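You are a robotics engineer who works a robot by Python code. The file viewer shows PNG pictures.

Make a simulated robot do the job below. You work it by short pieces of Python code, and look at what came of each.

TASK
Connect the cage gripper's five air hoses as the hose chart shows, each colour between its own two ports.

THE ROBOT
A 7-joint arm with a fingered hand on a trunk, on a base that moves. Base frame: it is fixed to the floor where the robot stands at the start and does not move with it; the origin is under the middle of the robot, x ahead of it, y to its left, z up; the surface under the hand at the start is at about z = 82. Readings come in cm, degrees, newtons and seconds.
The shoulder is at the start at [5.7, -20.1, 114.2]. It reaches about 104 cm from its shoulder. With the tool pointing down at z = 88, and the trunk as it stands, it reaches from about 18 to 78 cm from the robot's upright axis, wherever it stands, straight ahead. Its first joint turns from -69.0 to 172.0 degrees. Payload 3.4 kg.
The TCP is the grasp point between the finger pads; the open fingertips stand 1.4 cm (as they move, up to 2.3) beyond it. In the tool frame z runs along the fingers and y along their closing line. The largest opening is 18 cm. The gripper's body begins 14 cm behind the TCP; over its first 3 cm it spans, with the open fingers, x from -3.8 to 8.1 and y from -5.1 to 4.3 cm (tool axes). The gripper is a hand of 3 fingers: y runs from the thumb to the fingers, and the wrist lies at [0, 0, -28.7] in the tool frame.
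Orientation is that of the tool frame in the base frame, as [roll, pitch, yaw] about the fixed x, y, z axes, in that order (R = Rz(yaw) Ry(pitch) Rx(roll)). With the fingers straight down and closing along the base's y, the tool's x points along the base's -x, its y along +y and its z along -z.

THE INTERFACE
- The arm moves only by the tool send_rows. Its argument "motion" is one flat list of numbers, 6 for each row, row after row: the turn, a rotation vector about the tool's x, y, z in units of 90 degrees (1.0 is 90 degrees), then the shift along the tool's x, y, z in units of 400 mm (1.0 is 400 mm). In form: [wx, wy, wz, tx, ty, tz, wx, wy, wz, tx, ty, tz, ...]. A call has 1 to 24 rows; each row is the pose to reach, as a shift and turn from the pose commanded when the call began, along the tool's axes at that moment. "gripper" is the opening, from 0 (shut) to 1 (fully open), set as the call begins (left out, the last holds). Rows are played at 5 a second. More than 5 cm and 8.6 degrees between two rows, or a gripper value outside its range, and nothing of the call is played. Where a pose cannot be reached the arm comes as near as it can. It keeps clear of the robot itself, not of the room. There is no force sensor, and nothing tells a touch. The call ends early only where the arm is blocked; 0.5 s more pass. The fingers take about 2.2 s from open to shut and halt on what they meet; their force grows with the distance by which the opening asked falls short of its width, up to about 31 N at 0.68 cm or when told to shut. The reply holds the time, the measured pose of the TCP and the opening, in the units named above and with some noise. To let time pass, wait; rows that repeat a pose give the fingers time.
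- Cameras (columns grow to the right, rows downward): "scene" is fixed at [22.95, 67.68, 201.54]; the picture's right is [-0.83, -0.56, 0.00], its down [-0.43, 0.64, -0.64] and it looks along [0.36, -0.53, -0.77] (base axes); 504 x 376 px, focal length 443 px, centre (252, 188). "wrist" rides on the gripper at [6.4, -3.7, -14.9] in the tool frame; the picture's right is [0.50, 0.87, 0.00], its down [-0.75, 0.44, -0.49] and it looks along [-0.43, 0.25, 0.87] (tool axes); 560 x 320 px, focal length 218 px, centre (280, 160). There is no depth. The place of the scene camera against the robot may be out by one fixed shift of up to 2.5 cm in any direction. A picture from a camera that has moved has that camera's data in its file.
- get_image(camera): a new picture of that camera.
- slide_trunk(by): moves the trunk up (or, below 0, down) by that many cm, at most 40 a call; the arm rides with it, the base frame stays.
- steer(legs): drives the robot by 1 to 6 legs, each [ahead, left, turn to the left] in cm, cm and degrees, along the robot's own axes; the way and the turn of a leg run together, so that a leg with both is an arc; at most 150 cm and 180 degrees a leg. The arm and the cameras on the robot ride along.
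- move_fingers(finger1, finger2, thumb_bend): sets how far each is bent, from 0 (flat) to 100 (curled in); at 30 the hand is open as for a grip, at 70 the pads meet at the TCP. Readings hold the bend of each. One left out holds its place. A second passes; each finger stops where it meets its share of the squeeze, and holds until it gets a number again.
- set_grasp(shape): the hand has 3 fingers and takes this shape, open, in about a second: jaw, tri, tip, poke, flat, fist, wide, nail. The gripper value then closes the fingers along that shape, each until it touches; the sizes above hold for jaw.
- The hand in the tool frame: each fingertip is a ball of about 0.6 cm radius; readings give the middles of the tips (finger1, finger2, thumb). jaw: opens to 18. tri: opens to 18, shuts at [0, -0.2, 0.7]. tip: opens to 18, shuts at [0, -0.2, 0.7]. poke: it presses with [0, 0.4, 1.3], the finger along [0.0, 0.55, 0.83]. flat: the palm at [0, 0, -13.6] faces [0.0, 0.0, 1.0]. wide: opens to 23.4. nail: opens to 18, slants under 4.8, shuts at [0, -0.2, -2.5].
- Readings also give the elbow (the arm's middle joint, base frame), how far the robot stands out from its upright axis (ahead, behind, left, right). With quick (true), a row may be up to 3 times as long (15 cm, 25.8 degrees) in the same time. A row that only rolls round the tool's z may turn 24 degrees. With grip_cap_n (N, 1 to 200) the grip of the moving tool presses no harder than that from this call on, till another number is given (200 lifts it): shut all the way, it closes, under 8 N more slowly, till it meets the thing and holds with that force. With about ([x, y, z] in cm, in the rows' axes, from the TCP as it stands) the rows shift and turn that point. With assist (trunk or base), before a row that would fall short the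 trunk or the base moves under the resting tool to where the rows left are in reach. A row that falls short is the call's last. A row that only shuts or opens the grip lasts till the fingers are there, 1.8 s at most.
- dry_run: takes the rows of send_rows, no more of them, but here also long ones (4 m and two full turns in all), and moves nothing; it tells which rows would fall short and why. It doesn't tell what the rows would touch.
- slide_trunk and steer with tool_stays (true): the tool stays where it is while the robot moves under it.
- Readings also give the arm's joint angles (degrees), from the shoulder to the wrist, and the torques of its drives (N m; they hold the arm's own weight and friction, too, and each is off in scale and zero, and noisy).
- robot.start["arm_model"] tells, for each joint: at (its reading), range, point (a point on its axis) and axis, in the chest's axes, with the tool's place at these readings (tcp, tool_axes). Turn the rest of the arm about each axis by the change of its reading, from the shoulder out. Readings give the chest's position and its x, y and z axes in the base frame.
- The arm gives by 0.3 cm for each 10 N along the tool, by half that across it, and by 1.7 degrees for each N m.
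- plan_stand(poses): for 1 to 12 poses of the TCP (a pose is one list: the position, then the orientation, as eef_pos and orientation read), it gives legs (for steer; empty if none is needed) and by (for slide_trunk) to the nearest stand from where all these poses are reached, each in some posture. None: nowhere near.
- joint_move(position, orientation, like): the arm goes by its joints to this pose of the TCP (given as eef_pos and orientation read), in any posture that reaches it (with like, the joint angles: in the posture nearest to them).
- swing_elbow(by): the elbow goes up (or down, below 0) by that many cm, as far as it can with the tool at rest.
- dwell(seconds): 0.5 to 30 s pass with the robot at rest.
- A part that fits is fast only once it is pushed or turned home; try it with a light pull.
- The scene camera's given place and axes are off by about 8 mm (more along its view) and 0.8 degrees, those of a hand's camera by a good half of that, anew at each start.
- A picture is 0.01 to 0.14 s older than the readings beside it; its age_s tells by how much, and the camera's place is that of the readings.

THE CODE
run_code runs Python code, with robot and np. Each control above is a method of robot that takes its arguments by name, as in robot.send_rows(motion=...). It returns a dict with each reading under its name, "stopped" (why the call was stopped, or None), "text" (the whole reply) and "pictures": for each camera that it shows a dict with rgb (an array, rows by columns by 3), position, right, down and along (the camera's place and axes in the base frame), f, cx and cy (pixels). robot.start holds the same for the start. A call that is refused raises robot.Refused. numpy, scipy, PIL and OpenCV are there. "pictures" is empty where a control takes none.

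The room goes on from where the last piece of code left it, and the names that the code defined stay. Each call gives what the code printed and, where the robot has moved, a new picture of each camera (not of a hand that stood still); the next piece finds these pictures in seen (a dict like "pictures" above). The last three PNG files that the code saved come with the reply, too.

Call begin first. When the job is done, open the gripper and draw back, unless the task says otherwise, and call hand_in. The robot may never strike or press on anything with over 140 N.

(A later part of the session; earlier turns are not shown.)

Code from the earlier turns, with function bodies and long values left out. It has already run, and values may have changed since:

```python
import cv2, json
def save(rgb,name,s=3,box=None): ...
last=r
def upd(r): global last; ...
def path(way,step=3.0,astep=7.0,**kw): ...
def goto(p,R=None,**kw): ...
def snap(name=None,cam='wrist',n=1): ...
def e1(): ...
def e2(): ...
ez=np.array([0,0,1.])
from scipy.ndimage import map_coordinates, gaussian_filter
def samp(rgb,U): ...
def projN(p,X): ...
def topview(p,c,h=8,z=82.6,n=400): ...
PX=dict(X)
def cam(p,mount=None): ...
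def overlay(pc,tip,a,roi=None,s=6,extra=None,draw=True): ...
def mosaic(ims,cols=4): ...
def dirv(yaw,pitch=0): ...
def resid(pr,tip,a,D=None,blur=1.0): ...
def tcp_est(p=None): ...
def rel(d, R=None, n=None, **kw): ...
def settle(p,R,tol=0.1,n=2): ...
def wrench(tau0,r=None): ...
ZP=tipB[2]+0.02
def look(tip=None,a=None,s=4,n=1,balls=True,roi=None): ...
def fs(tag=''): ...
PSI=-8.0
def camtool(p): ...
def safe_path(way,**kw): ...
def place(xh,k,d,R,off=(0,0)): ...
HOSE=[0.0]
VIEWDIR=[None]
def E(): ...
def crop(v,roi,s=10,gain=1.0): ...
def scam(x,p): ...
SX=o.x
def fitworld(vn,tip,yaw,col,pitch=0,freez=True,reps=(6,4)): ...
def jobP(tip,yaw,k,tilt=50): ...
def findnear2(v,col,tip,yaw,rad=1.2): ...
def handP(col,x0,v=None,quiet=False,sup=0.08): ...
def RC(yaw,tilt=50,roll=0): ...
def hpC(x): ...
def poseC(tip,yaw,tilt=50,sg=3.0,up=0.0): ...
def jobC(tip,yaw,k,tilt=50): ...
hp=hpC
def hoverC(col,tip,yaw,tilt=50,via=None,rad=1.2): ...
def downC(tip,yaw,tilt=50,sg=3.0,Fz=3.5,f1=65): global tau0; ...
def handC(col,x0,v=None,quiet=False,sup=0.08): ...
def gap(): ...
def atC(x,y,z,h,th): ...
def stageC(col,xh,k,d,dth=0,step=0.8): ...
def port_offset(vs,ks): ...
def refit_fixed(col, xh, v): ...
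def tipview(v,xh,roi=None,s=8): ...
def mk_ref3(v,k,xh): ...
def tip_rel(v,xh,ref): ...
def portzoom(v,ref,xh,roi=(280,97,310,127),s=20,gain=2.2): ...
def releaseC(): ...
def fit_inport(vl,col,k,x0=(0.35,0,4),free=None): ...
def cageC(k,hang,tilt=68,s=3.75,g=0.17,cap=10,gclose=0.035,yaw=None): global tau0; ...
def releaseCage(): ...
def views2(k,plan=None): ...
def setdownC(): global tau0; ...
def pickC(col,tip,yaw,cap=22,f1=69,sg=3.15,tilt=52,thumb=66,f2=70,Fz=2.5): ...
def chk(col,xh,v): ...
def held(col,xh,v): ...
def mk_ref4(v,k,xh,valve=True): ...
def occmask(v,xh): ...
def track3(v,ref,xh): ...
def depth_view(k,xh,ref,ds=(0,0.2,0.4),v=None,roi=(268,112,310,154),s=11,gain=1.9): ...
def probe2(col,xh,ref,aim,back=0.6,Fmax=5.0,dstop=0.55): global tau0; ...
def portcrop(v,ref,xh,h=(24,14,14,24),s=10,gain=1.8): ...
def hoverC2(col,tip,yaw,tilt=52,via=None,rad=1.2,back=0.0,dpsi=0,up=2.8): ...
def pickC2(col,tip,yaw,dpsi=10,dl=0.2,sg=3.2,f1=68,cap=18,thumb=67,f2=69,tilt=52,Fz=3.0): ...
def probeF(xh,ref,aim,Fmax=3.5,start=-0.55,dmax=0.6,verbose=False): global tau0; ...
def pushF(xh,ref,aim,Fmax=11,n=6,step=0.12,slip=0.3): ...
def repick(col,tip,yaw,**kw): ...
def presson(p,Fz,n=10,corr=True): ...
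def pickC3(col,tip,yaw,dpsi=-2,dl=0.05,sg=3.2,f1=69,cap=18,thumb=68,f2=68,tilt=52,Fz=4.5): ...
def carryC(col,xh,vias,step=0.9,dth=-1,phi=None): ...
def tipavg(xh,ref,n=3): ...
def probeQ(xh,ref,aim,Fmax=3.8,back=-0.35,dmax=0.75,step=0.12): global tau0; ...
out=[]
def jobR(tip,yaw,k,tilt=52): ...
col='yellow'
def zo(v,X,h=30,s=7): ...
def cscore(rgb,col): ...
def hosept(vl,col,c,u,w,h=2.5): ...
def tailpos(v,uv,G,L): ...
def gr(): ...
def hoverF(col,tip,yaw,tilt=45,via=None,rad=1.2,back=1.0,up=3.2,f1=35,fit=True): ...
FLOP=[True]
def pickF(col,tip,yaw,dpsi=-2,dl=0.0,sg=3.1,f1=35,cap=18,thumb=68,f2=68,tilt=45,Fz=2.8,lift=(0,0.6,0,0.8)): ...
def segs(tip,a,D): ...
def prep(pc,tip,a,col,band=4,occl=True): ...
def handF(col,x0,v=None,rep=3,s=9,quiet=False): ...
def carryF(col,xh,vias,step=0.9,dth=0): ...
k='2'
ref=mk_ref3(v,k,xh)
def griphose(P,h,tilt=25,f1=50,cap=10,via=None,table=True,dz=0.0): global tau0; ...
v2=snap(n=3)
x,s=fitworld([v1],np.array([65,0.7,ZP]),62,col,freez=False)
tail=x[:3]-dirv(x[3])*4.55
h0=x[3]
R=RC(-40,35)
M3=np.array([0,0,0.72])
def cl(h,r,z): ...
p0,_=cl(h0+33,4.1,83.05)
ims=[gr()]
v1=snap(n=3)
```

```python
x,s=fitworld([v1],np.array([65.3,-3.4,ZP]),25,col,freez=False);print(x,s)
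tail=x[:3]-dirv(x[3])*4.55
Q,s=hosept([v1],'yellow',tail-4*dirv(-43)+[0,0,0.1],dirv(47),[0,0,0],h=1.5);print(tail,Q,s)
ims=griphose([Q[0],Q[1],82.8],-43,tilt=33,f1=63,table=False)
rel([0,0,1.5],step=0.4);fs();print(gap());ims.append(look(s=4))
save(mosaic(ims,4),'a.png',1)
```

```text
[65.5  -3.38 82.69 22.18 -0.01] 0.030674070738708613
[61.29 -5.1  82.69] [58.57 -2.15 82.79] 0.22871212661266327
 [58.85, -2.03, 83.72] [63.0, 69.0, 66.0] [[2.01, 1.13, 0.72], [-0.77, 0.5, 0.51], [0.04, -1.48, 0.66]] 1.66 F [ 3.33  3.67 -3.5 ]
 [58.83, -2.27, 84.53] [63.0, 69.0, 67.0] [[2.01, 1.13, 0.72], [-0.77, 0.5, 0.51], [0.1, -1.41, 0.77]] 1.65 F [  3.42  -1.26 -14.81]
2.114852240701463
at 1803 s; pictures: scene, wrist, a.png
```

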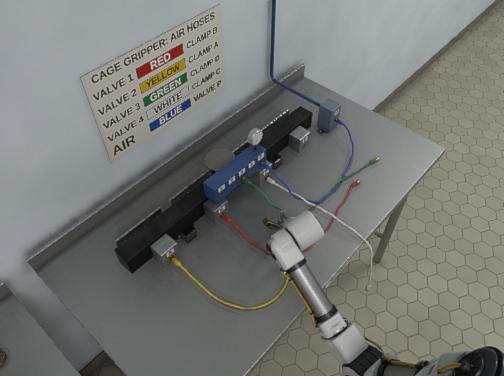

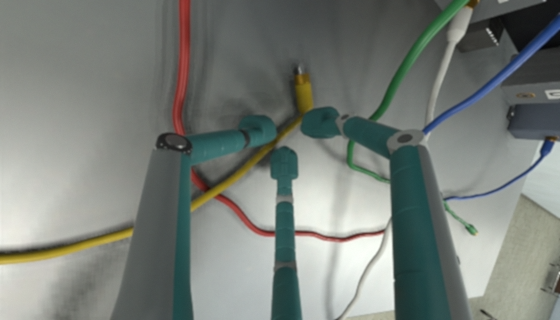

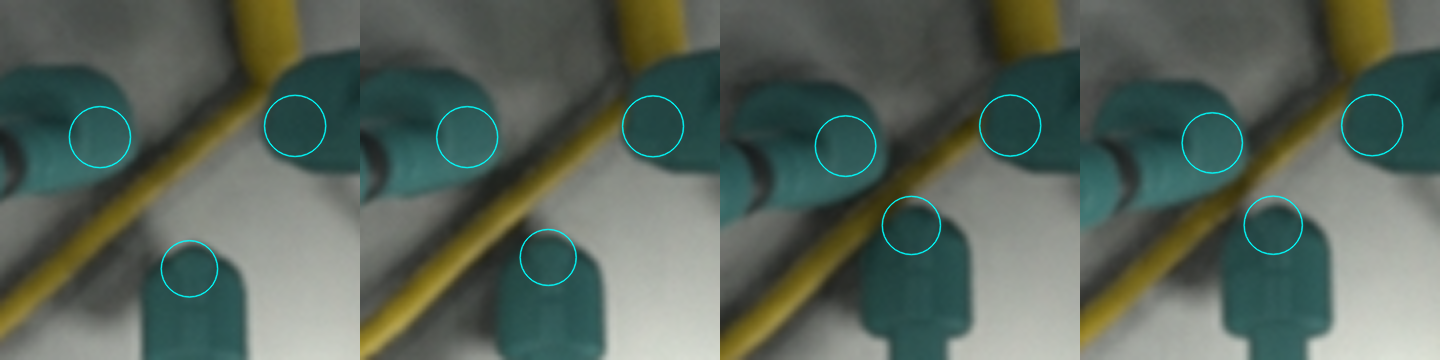

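```python
def tipsz():
    pe,Re=tcp_est();return np.array([(pe+Re@np.array(t))[2] for t in last['fingertips']])
upd(robot.move_fingers(finger2=66,thumb_bend=66));print(tipsz());tau0=last['joint torques']
for i in range(12):
    rel([0,0,-0.12]);F=wrench(tau0)
    if i==1: tau0=last['joint torques']
    if tipsz()[1:].min()<82.72 or (i>1 and F[2]>2): break
print(tipsz(),F);ims=[look(s=4)]
upd(robot.move_fingers(finger2=72,thumb_bend=72));upd(robot.dwell(seconds=0.5));fs();print(gap());ims.append(look(s=4))
rel([0,0,1.5],step=0.4);fs();print(gap());ims.append(look(s=4))
save(mosaic(ims,4),'a.png',1)
```

```text
[85.15 83.49 83.46]
[84.4  82.75 82.71] [-0.28 -0.91  0.38]
 [58.77, -2.35, 83.74] [63.0, 71.0, 70.0] [[2.01, 1.13, 0.72], [-0.3, 0.48, 0.5], [-0.04, -0.53, 0.7]] 1.02 F [ 1.21 -1.03 -0.41]
1.0619322012256716
 [58.65, -2.34, 85.33] [63.0, 71.0, 71.0] [[2.01, 1.13, 0.72], [-0.23, 0.35, 0.47], [-0.04, -0.53, 0.7]] 1.01 F [ 0.63 -0.49 -0.73]
0.9291931984253866
at 1809 s; pictures: scene, wrist, a.png
```

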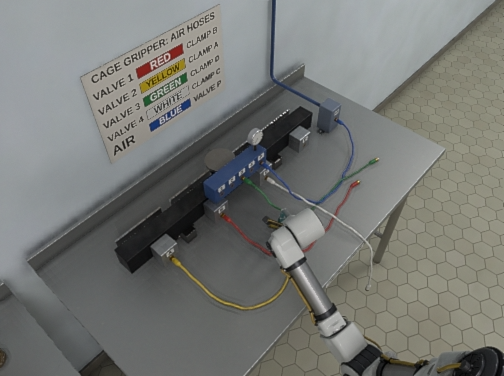

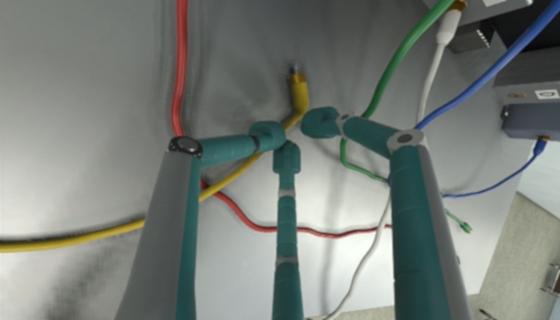

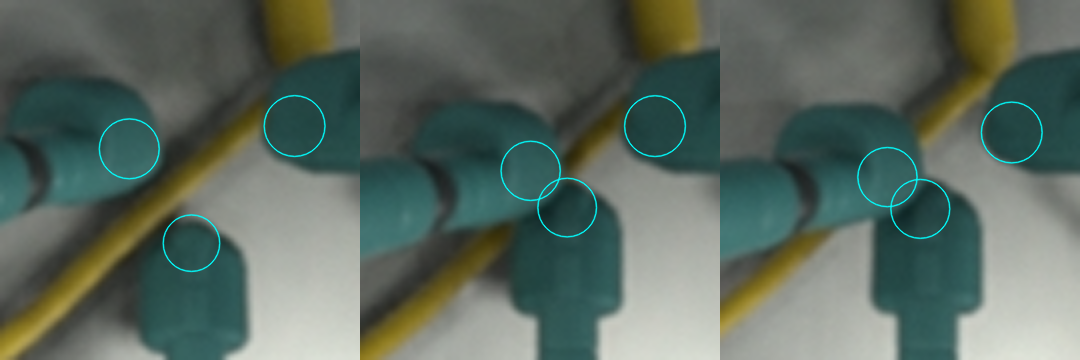

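```python
def pinch_flat(col,h,Fz=2.5):
    global tau0
    upd(robot.move_fingers(finger2=67,thumb_bend=67));va=snap(n=2)
    pe,Re=tcp_est();T=np.array(last['fingertips']);M=pe+Re@(T[1]+T[2])/2
    Q,s=hosept([va],col,[M[0],M[1],82.4],dirv(h+90),[0,0,0],h=1.0) if col!='white' else (M,0)
    print('hose off',Q-M,s);rel([Q[0]-M[0],Q[1]-M[1],83.3-M[2]],step=0.5)
    rel([0,0,-0.2]);tau0=last['joint torques']
    for i in range(12):
        rel([0,0,-0.1]);F=wrench(tau0)
        if F[2]>Fz: break
    print(tipsz(),F);ims=[look(s=4)]
    upd(robot.move_fingers(finger2=70,thumb_bend=70));upd(robot.dwell(seconds=0.5));fs();print(gap());ims.append(look(s=4))
    rel([0,0,1.5],step=0.4);fs();print(gap());ims.append(look(s=4))
    save(mosaic(ims,4),'a.png',1)
pinch_flat(col,-43)
```

```text
hose off [-0.31 -0.33 -1.96] 0.11551546305418015
[84.35 82.84 82.73] [-1.66  1.42  3.07]
 [58.36, -2.57, 83.68] [63.0, 69.0, 69.0] [[2.01, 1.13, 0.72], [-0.73, 0.55, 0.88], [-0.01, -0.8, 0.72]] 1.21 F [-0.35  0.    0.37]
1.5383432646844462
 [58.31, -2.67, 84.99] [63.0, 68.0, 70.0] [[2.01, 1.13, 0.72], [-0.75, 0.62, 0.72], [-0.01, -0.82, 0.86]] 1.23 F [-0.4   0.48 -1.3 ]
1.62505384526175
at 1818 s; pictures: scene, wrist, a.png
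```

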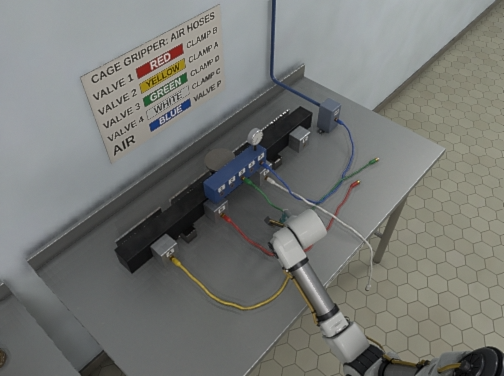

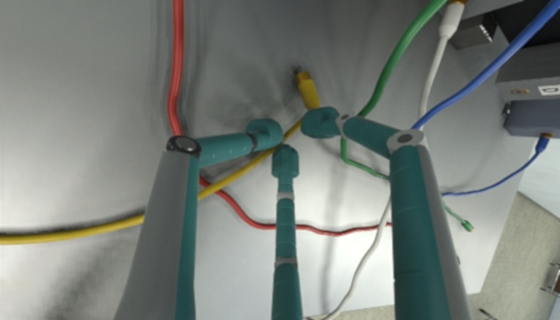

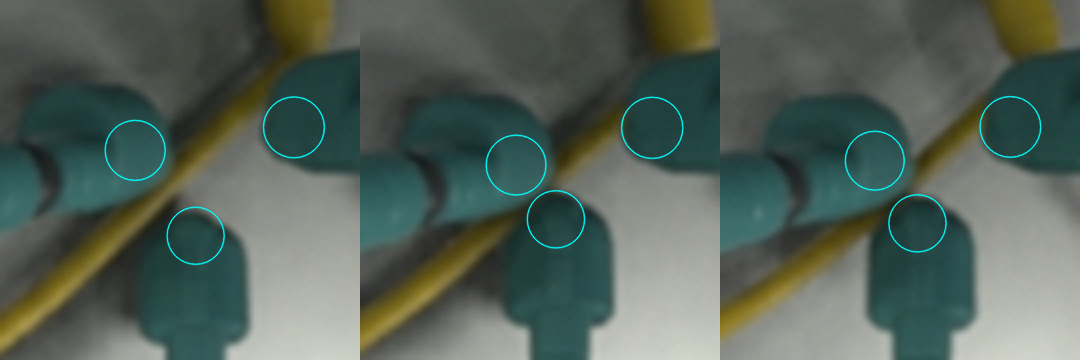

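```python
rel([1.0,0.5,2.2],step=0.4);rel([1.6,0.9,1.8],step=0.4);upd(robot.dwell(seconds=1.0));fs();print(gap())
v=snap(n=2);save(crop(v,(220,50,380,190),6,1.4),'a.png',1)
```

```text
[61.06, -1.31, 89.16] [63.0, 69.0, 70.0] [[2.01, 1.13, 0.72], [-0.75, 0.62, 0.72], [-0.01, -0.82, 0.86]] 1.23 F [-2.68  0.66 -1.04]
1.62505384526175
at 1823 s; pictures: scene, wrist, a.png
```

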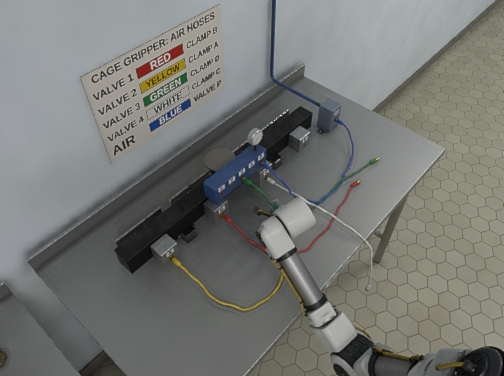

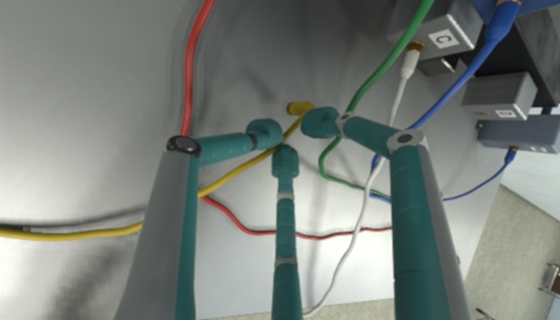

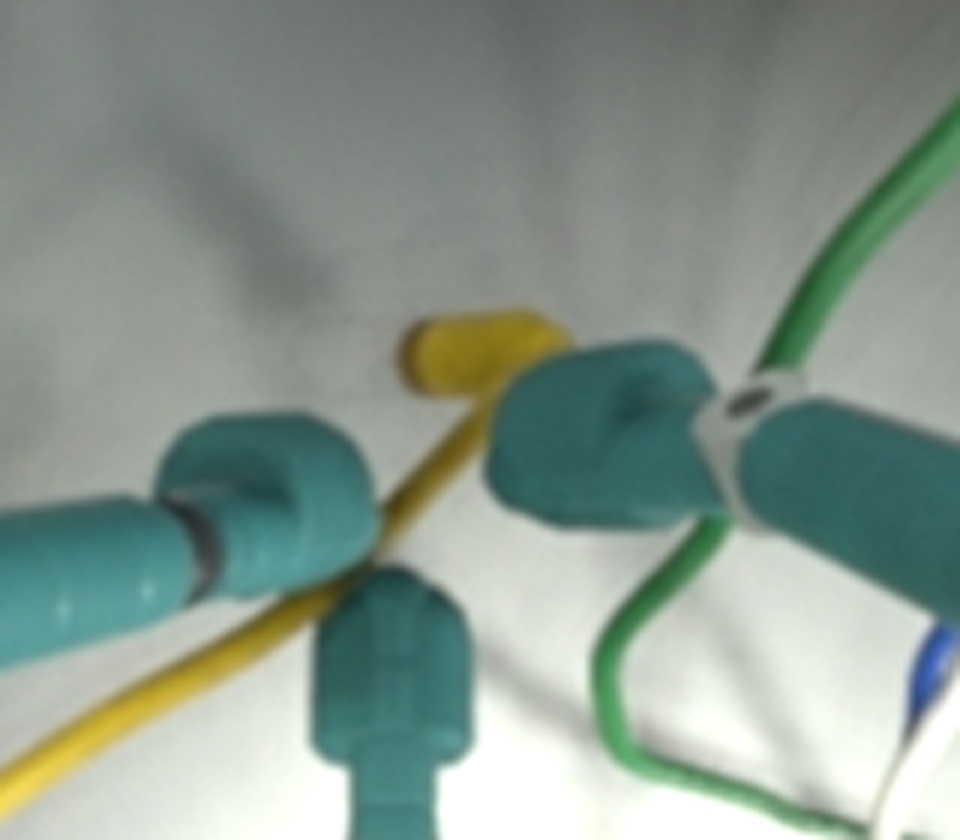

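```python
pe,Re=tcp_est(v);T_=np.array(last['fingertips']);G=pe+Re@(T_[1]+T_[2])/2
T=tailpos(v,(312,108),G,4.3)[1];N=tailpos(v,(290,109),T,3.3)[1];print(G,T,N,(N-T)/3.3)
def gr2():
    i=snap()['rgb'];return cv2.resize(np.clip(i[60:180,230:350]*1.3,0,255).astype(np.uint8),None,fx=3.2,fy=3.2,interpolation=cv2.INTER_CUBIC)
ims=[]
rel([64.4-T[0],-3.2-T[1],0],step=0.4);rel([0,0,86.4-T[2]],step=0.4);ims.append(gr2())
d=dirv(-35)
for s,dz in [(1.3,-0.45),(1.3,-0.9),(1.1,-1.2)]:
    rel(-s*d+[0,0,dz],step=0.3);ims.append(gr2())
print(last['eef_pos'],tipsz(),gap())
save(mosaic(ims,4),'a.png',1)
```

```text
[61.02 -1.32 88.16] [64.54 -3.77 87.98] [64.46 -3.51 84.69] [-0.02  0.08 -1.  ]
[57.83, 1.44, 85.01] [85.61 84.19 84.02] 1.62505384526175
at 1831 s; pictures: scene, wrist, a.png
```

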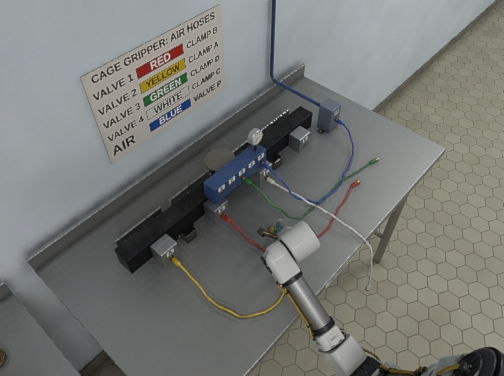

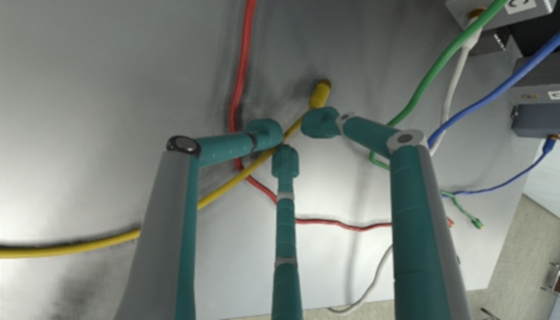

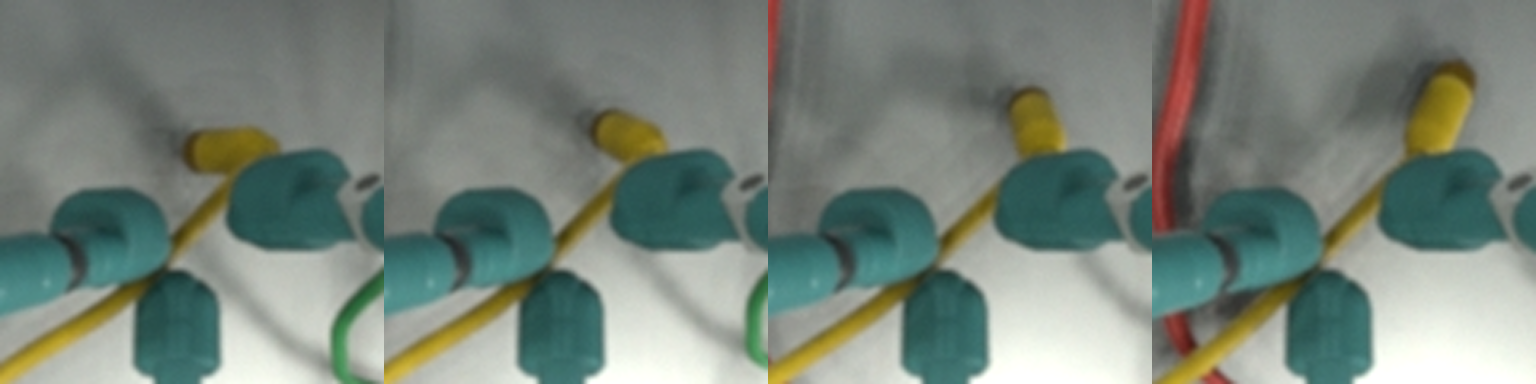

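```python
rel([-0.4,0.1,-0.75],step=0.3);upd(robot.move_fingers(finger2=62,thumb_bend=62));rel([0,0,3.5],step=0.7)
upd(robot.move_fingers(finger1=58));rel([1,-0.5,1]);v1=snap(n=3)
save(np.clip(topview(cam(v1),(62,-1),h=8,n=560)*1.4,0,255),'a.png',1.0)
```

```text
at 1837 s; pictures: scene, wrist, a.png
```

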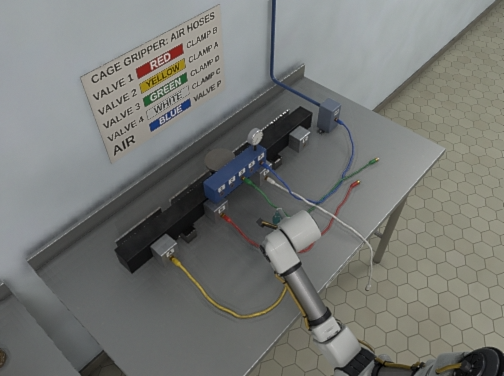

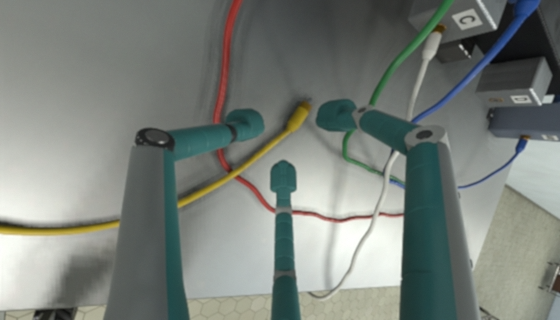

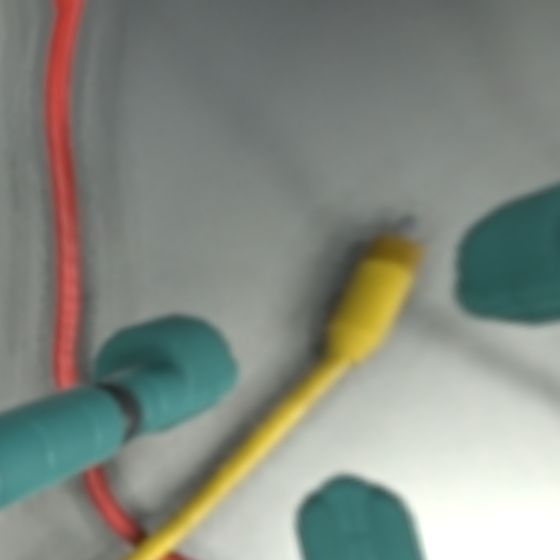

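```python
tip,yaw=hoverF(col,np.array([63.8,-4.6,ZP]),-27,tilt=52,f1=63,rad=0.6,back=1.2,up=2.8)
xh=pickC2(col,tip,yaw,dpsi=-3,dl=0.0,f1=69,sg=3.1,f2=68,thumb=68,Fz=3.0)
xh,im,v=handF(col,xh)
```

```text
plug [ 63.54  -4.4   82.7  -26.3   -0.06] score 0.17 from guess [-0.26  0.2   0.  ]
tips z [84.2  82.77 82.72] F [ 0.9 -0.1  3.6] off (fwd,left) [-0.09  0.02] [[0.85, 0.5, 0.76], [-1.54, 0.88, 0.68], [0.01, -1.67, 0.83]]
 [60.52, -2.93, 83.75] [69.0, 68.0, 66.0] [[0.85, 0.5, 0.76], [-1.07, 0.42, 0.72], [0.06, -1.5, 0.72]] 0.58 F [ 2.13 -0.53  1.88]
 [60.69, -3.03, 84.23] [69.0, 68.0, 66.0] [[0.85, 0.5, 0.76], [-1.13, 0.43, 0.83], [0.06, -1.5, 0.72]] 0.57 F [ 2.11 -0.66 -1.62]
 [60.73, -3.05, 85.09] [69.0, 68.0, 66.0] [[0.85, 0.5, 0.76], [-1.13, 0.43, 0.83], [-0.01, -1.53, 0.73]] 0.57 F [ 1.   -0.2  -1.06]
hand [ 0.09 -0.04  3.3  -2.59 50.96  0.  ] (mid 0.19 -0.10) res 0.108 | world tip [63.84 -4.39 84.01] yaw -25.8 pitch 1.0
gap 2.26 [0.007, 0.005]
hand [ 0.1  -0.02  3.32 -4.   53.72  0.  ] (mid 0.19 -0.11) res 0.109 | world tip [63.83 -4.45 83.88] yaw -27.2 pitch -1.7
at 1856 s; pictures: scene, wrist, b.png, a.png
```

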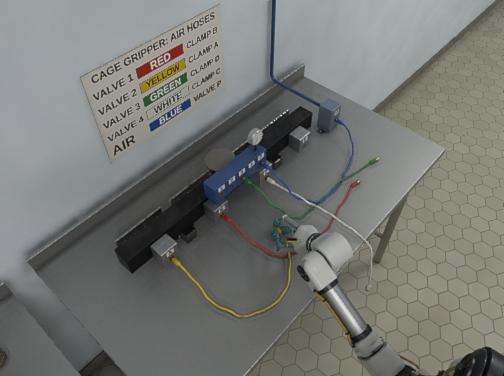

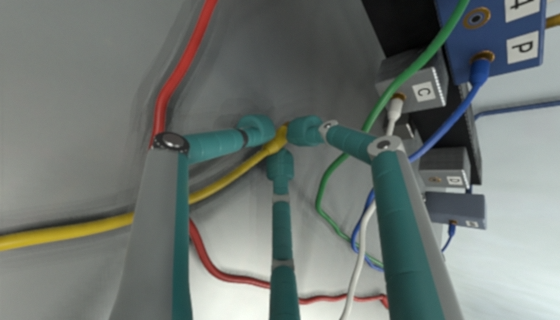

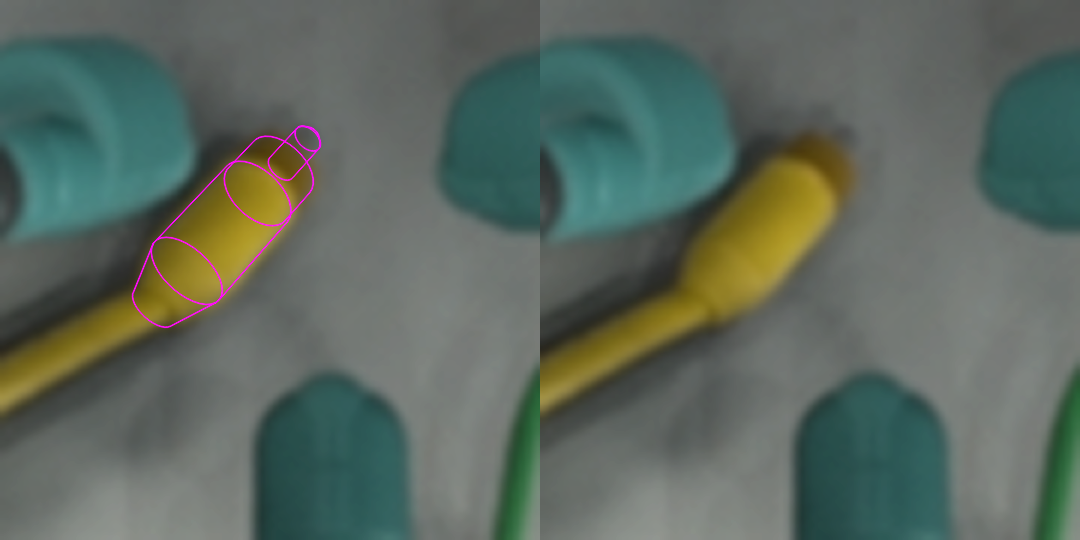

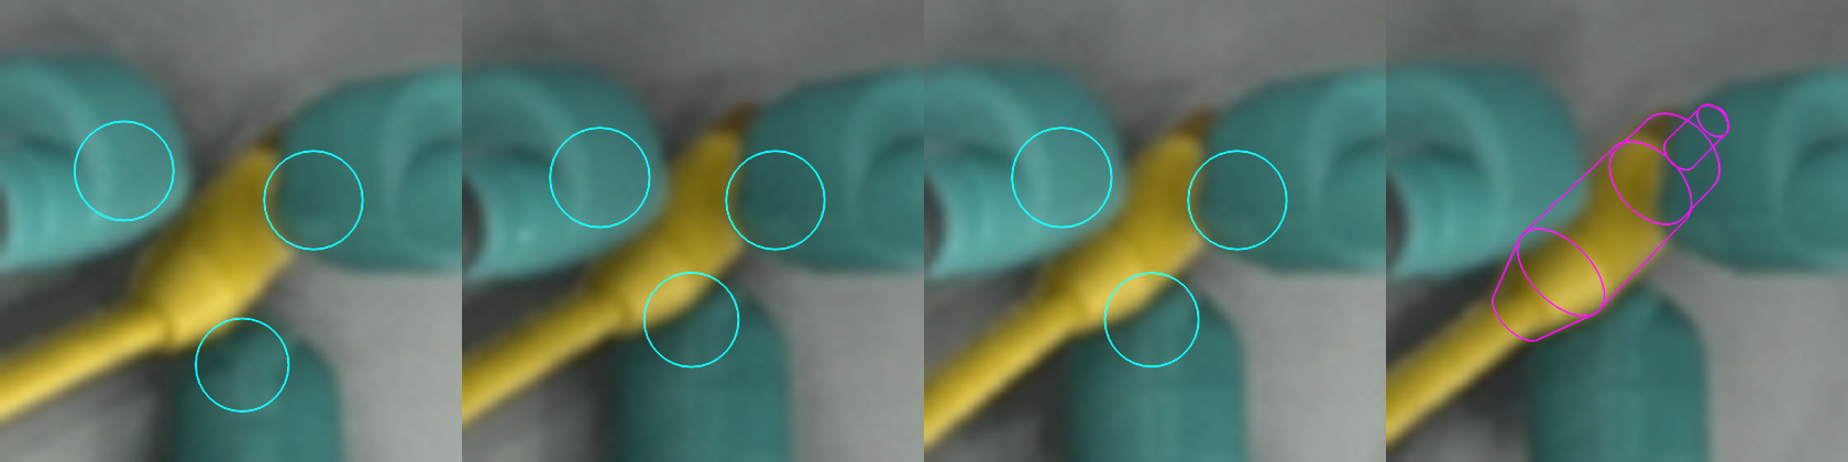

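```python
FLOP[0]=False
def handF(col,x0,v=None,rep=3,s=9,quiet=False):
    v=v or snap(n=5);x=np.r_[np.array(x0,float)[:5],x0[5] if len(x0)>5 else 0]
    pc=camtool(v);VIEWDIR[0]=np.array([0,0,1.])-pc['position'];VIEWDIR[0]/=np.linalg.norm(VIEWDIR[0]);HOSE[0]=0
    pr=prep(pc,*hp(x),col,band=9);sc_=[]
    for h in range(-50,51,10):
        HOSE[0]=h;sc_.append((resid(pr,*hp(x)).std(),h))
    x[5]=min(sc_)[1];HOSE[0]=0;VIEWDIR[0]=None
    for i in range(rep): x,im,_=handC(col,x,v=v,quiet=quiet or i<rep-1,sup=0.1)
    return x,np.clip(overlay(camtool(v),*hp(x),(255,105,305,165),s=s)*1.4,0,255).astype(np.uint8),v
xh,im,v=handF(col,[0.15,-0.1,3.2,-3,52]);save(im,'b.png',1)
xh=carryF(col,xh,[(60,-1.5,87,-20),(61.5,-0.5,91,-12),(65.5,-0.5,94.5,-8),(70.3,-0.8,95.4,-8)],dth=-0.5)
```

```text
hand [ 0.1  -0.03  3.33 -5.12 57.45 -7.76] (mid 0.19 -0.11) res 0.101 | world tip [63.79 -4.52 83.66] yaw -28.4 pitch -5.4
(60, -1.5, 87, -20) [-1.13  0.43  0.83  0.03 -1.51  0.67] gap 2.27 [ 0.11 -0.01  3.39 -4.82 56.66] held 1.26
(61.5, -0.5, 91, -12) [-1.13  0.43  0.83 -0.06 -1.53  0.78] gap 2.23 [ 0.1  -0.07  3.45 -4.29 53.01] held 1.23
(65.5, -0.5, 94.5, -8) [-1.13  0.43  0.83 -0.06 -1.53  0.78] gap 2.23 [ 0.1  -0.04  3.42 -5.07 54.22] held 1.23
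(70.3, -0.8, 95.4, -8) [-1.13  0.43  0.83 -0.06 -1.53  0.78] gap 2.23 [ 0.12 -0.    3.38 -4.68 51.84] held 1.25
at 1862 s; pictures: scene, wrist, b.png, a.png
```

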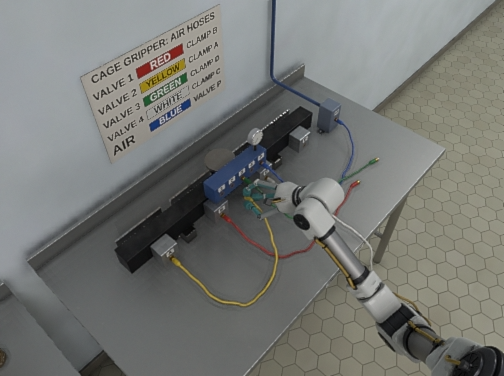

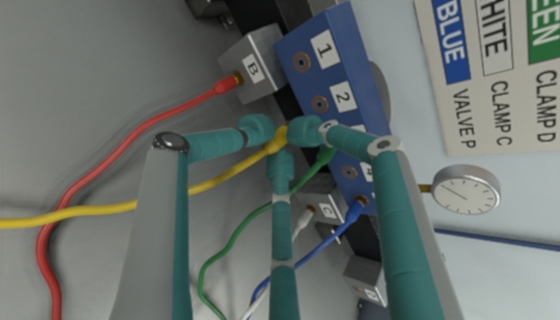

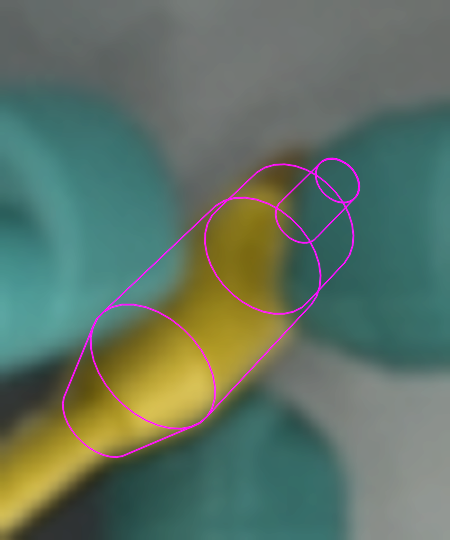

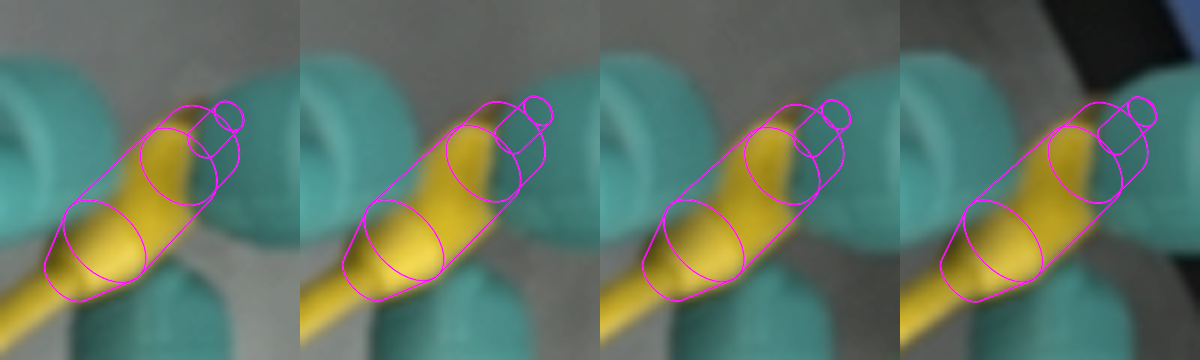

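```python
def probeQ(xh,ref,aim,Fmax=3.8,back=-0.35,dmax=0.75,step=0.11,slip=0.28):
    global tau0
    aim=np.array(aim,float)
    d,v=tipavg(xh,ref,2)
    if d[0]>back: rel(E().T@np.r_[back-d[0]-0.15,0,0],step=0.35)
    for i in range(6):
        d,v=tipavg(xh,ref,2);e=aim-d[1:]
        if np.abs(e).max()<0.06 and d[0]>back-0.25: break
        rel(E().T@np.r_[np.clip(back-0.1-d[0],0,0.8),0.95*e],step=0.4)
    log=[];taus=[];t0=np.array(last['fingertips'])
    for i in range(14):
        e=aim-d[1:];c=np.clip(0.6*e,-0.08,0.08);c[np.abs(e)<0.04]=0
        if d[0]>0.0: c*=0.7
        rel(E().T@np.r_[step,c]);d,v=tipavg(xh,ref,2)
        if d[0]<-0.08 or not taus: taus.append(last['joint torques']);tau0=np.mean(taus[-2:],0)
        F=E()@wrench(tau0);log.append(np.r_[d,F])
        if (F[0]<-Fmax and d[0]>-0.1) or F[0]<-8 or d[0]>dmax or np.abs(np.array(last['fingertips'])-t0).max()>slip: break
    d,v=tipavg(xh,ref,4);L=np.array(log);d4=d[0]-(-F[0]-4)/35
    print('aim',aim,'end',d[1:],'D4 %.2f'%d4,'| '+' '.join('%.2f:%.1f'%(l[0],-l[3]) for l in L),'|',np.array(last['fingertips'])[:,:2].ravel())
    return d4,d,v
xh=np.array([0.11,-0.04,3.41,-4.7,52.5,xh[5]])
R=RC(PSI-xh[3],xh[4]-1);p,R=place(xh,k,2.4,R);safe_path([(p,R)],step=0.7,astep=3)
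v=snap(n=8);chk(col,xh,v);xh=refit_fixed(col,xh,v);print(xh)
ref=mk_ref3(v,k,xh);print(tip_rel(v,xh,ref))
out=[probeQ(xh,ref,(0.08,-0.1),back=-0.45,Fmax=3.8,dmax=0.55)];chk(col,xh,out[-1][2])
v=snap(n=5)
save(mosaic([portcrop(v,ref,xh)]+depth_view(k,xh,ref,ds=(0,0.3),v=v,roi=(265,105,303,143),s=10,gain=1.6)[1:],4),'a.png',1.2)
```

```text
[  0.11  -0.04   3.37  -4.76  52.5  -10.2 ]
port offset [ 0.07 -0.04 -0.02] px 0.03 ['1', '4']
Traceback (most recent call last):
  File "code273", line 24, in <module>
    ref=mk_ref3(v,k,xh);print(tip_rel(v,xh,ref))
  File "code156", line 3, in mk_ref3
    T,sd,o=port_offset([v],ks);print('port offset',E()@T,'px %.2f'%sd,o);assert k in o
                                                                                ^^^^^^
AssertionError
at 1863 s; pictures: scene, wrist
```

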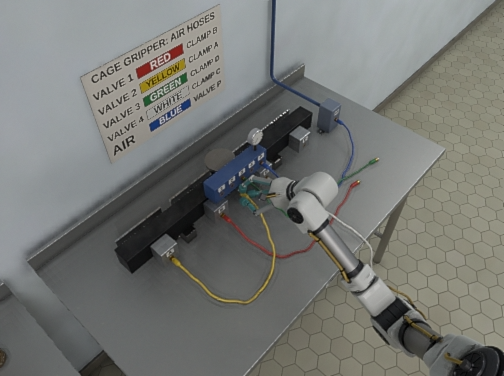

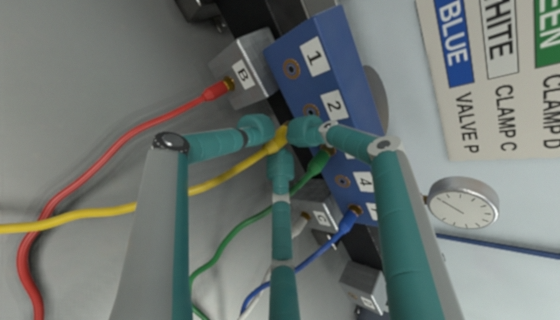

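```python
def mk_ref5(v,k,xh,ks):
    T,sd,o=port_offset([v],ks);print('port offset',E()@T,'px %.2f'%sd,o);assert len(o)>=1
    pc=cam(v);i='P4321'.index(k);alo=max(-9,-4.4*i-2);ahi=min(9,4.4*(4-i)+2)
    A,B=np.meshgrid(np.arange(alo,ahi,.1),np.arange(-1.2,3.7,.1));A=A.ravel();B=B.ravel()
    U=projN(pc,PX[k]+T+A[:,None]*e2()+B[:,None]*ez)
    ok=(map_coordinates(occmask(v,xh),[U[:,1]-.5,U[:,0]-.5],order=1)<0.01)&(U[:,1]>3)&(U[:,1]<317)
    c=samp(v['rgb'],U)
    for kk in '1234P':
        if kk in DONE:
            a0=(PX[kk]-PX[k])@e2();ok&=~((np.abs(A-a0+0.4)<1.7)&(B<1.0))
    return dict(k=k,A=A[ok],B=B[ok],c=c[ok],T=T,T0=T.copy())
DONE=['3','P']
ref=mk_ref5(v,k,xh,['1','4']);print(tip_rel(v,xh,ref))
out=[probeQ(xh,ref,(0.08,-0.1),back=-0.45,Fmax=3.8,dmax=0.55)];chk(col,xh,out[-1][2])
v=snap(n=5)
save(mosaic([portcrop(v,ref,xh)]+depth_view(k,xh,ref,ds=(0,0.3),v=v,roi=(265,105,303,143),s=10,gain=1.6)[1:],4),'a.png',1.2)
```

```text
port offset [ 0.07 -0.04 -0.02] px 0.03 ['1', '4']
(array([-2.59,  0.26, -0.02]), array([ 1.  ,  0.  , -0.01]), np.float64(1.8306815385617264e-15))
aim [ 0.08 -0.1 ] end [ 0.1  -0.09] D4 0.16 | -0.45:-0.0 -0.45:-0.4 -0.25:0.2 -0.09:-1.2 -0.08:1.3 0.08:2.0 0.16:4.1 | [ 0.85  0.5  -1.13  0.43 -0.06 -1.53]
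at 1869 s; pictures: scene, wrist, a.png
```

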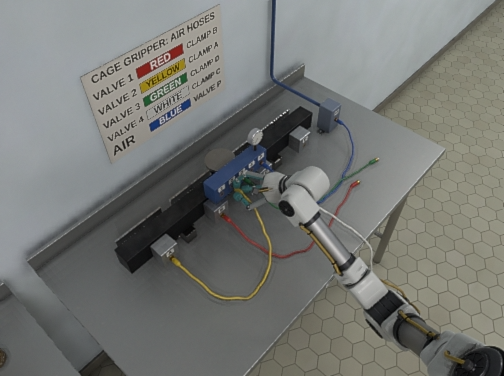

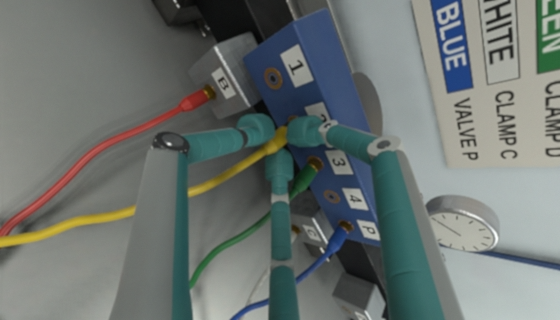

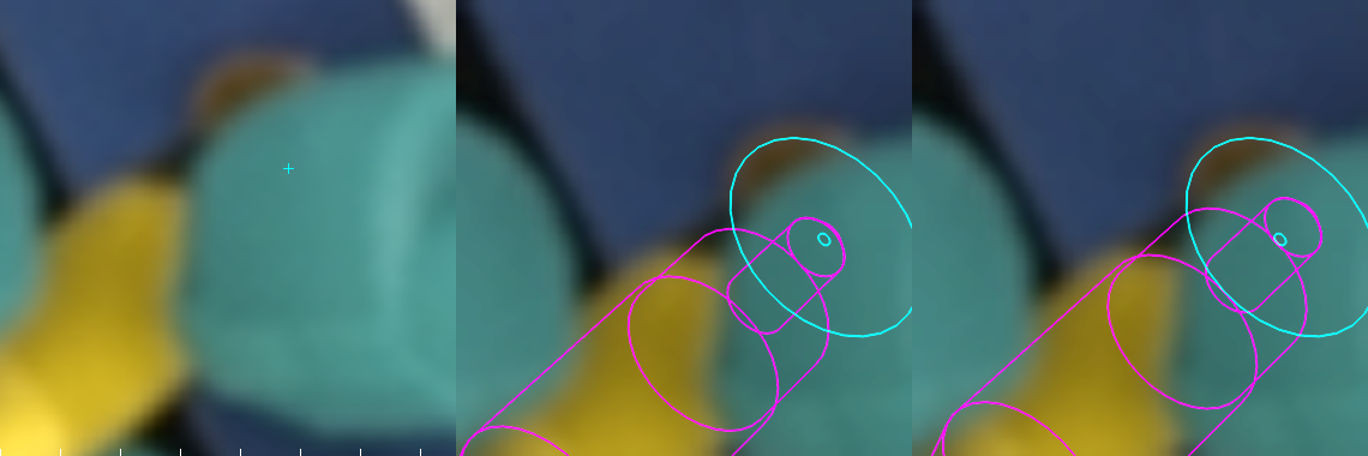

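```python
def search(aims,thr,**kw):
    global out
    out=[];t0=np.array(last['fingertips'])
    for aim in aims:
        r=probeQ(xh,ref,aim,back=-0.4,dmax=thr+0.2,**kw);out.append(r);chk(col,xh,r[2])
        if r[0]>thr or np.abs(np.array(last['fingertips'])-t0).max()>0.3: break
    v=snap(n=5)
    save(mosaic([portcrop(v,ref,xh)]+depth_view(k,xh,ref,ds=(0,0.3),v=v,roi=(265,105,303,143),s=10,gain=1.6)[1:],4),'a.png',1.0)
search([(0.02,-0.27),(-0.1,-0.07),(0.02,0.1),(0.22,-0.27)],0.27)
```

```text
aim [ 0.02 -0.27] end [-0.05 -0.2 ] D4 0.12 | -0.43:-0.0 -0.29:-0.1 -0.13:-0.6 0.00:3.5 0.08:3.2 0.14:2.7 0.14:4.7 | [ 0.85  0.5  -1.13  0.43 -0.06 -1.53]
aim [-0.1  -0.07] end [-0.12 -0.14] D4 0.20 | -0.35:-0.0 -0.17:0.2 -0.00:0.5 0.05:0.5 0.11:1.8 0.20:4.2 | [ 0.85  0.5  -1.13  0.43 -0.06 -1.53]
aim [0.02 0.1 ] end [0.03 0.14] D4 0.02 | -0.36:-0.0 -0.21:-0.5 -0.13:0.1 -0.04:0.2 -0.03:2.4 | [ 0.85  0.5  -1.43  0.32 -0.06 -1.53]
at 1883 s; pictures: scene, wrist, a.png
```

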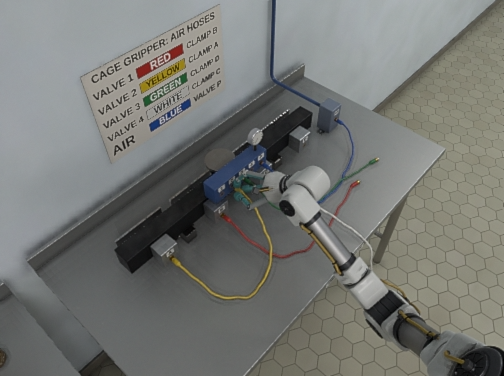

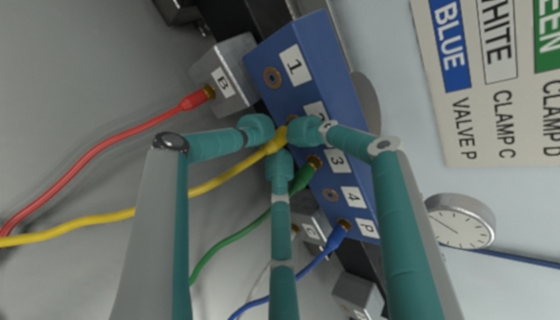

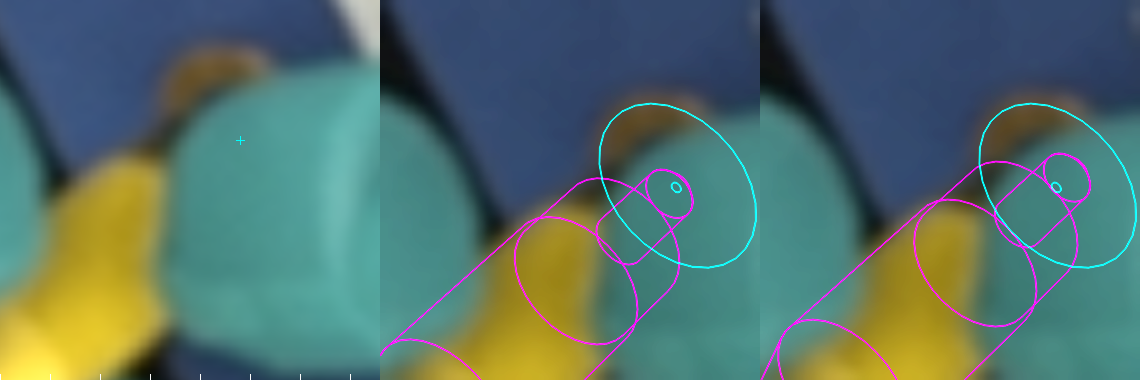

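```python
rel(-1.0*e1(),step=0.35);v=snap(n=8);x2=refit_fixed(col,xh,v);x3,im3,_=handF(col,xh,v=v)
print(xh,x2,'tip shift',E()@(tcp_est(v)[1]@(hp(x2)[0]-hp(xh)[0])),E()@(tcp_est(v)[1]@(hp(x3)[0]-hp(xh)[0])),last['fingertips'])
sv=snap(cam='scene',n=20);sc=scam(SX,sv);u=projN(sc,PX[k])
roi=(int(u[0])-12,int(u[1])-14,int(u[0])+28,int(u[1])+31)
r_=(255,108,302,165)
pe,Re=tcp_est();t,a=hp(x2)
save(mosaic([crop(v,r_,11,1.6),tipview(v,x2,r_,s=11),crop(sv,roi,14,1.6)],3),'a.png',1.0)
```

```text
hand [  0.12  -0.09   3.38   3.81  28.86 -10.6 ] (mid 0.15 -0.22) res 0.150 | world tip [76.5  -1.4  97.02] yaw 0.9 pitch 23.2
[  0.11  -0.04   3.37  -4.76  52.5  -10.2 ] [ 0.12 -0.04  3.39 -5.7  52.5  -9.34] tip shift [ 0.02 -0.04 -0.  ] [-0.26  0.48  1.31] [[0.85, 0.5, 0.76], [-1.43, 0.32, 0.85], [-0.06, -1.53, 0.78]]
at 1884 s; pictures: scene, wrist, a.png
```

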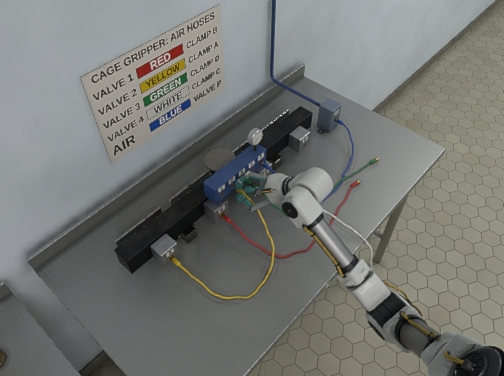

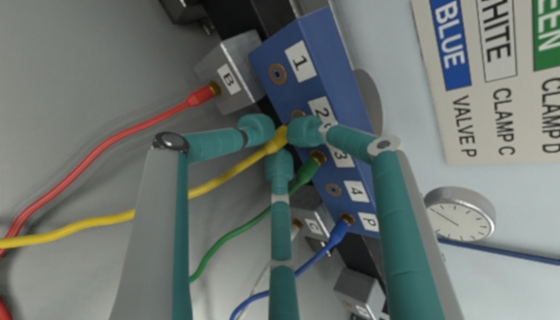

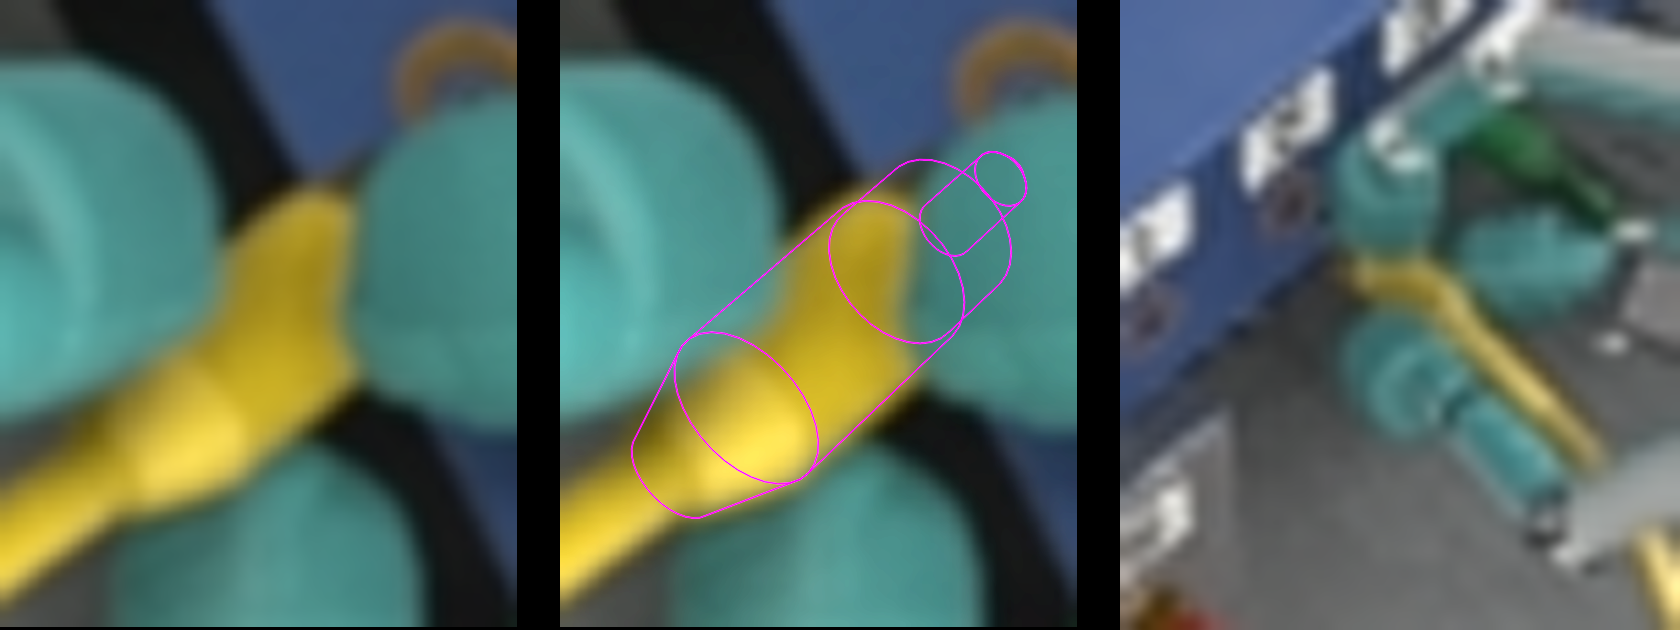

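```python
xh=x2
search([(-0.05,-0.17)],0.27,Fmax=5.4,slip=0.35)
```

```text
aim [-0.05 -0.17] end [-0.1  -0.23] D4 0.30 | -0.49:-0.0 -0.35:-0.0 -0.27:0.1 -0.26:0.2 -0.05:-0.6 0.07:-0.6 0.07:2.1 0.18:3.4 0.27:4.3 0.36:6.0 | [ 0.85  0.5  -1.34  0.2  -0.06 -1.53]
at 1890 s; pictures: scene, wrist, a.png
```

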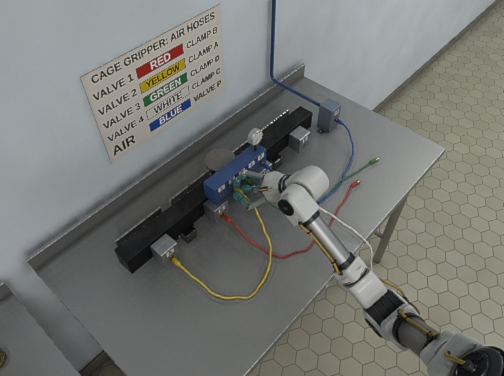

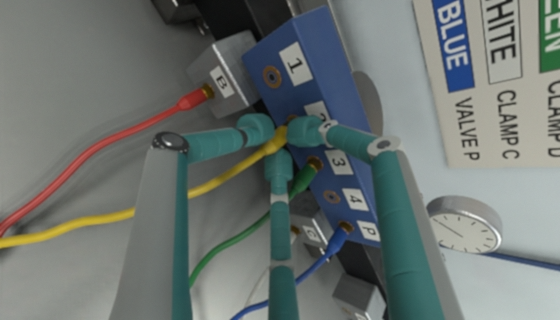

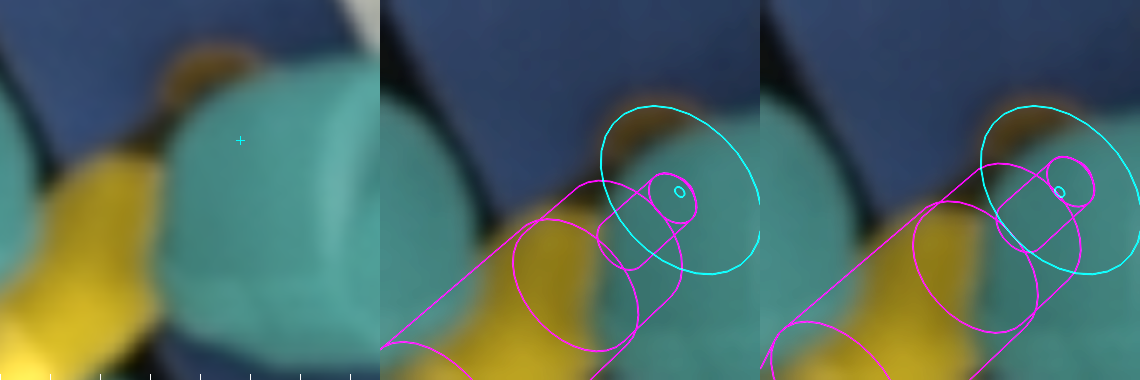

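```python
ims=pushF(xh,ref,(-0.08,-0.17),Fmax=7.8,n=4,step=0.11)
v=snap(n=5)
save(mosaic(ims+depth_view(k,xh,ref,ds=(0,0.4),v=v,roi=(265,105,303,143),s=10,gain=1.6)[1:],5),'a.png',0.95)
```

```text
[ 0.4  -0.1  -0.17] [-6.6  0.5 -0.6] [ 0.85  0.5   0.76 -1.34  0.2   0.8  -0.06 -1.53  0.78] gap 2.15
[ 0.46 -0.08 -0.2 ] [-6.9 -0.1 -0.6] [ 0.85  0.5   0.76 -1.34  0.2   0.8   0.01 -1.59  0.72] gap 2.24
[ 0.56 -0.08 -0.23] [-7.3  0.2 -0.9] [ 0.85  0.5   0.76 -1.29  0.13  0.75  0.01 -1.59  0.72] gap 2.16
[ 0.62 -0.1  -0.25] [-8.2  0.4 -0.7] [ 0.85  0.5   0.76 -1.42  0.05  0.84  0.01 -1.59  0.72] gap 2.18
at 1892 s; pictures: scene, wrist, a.png
```

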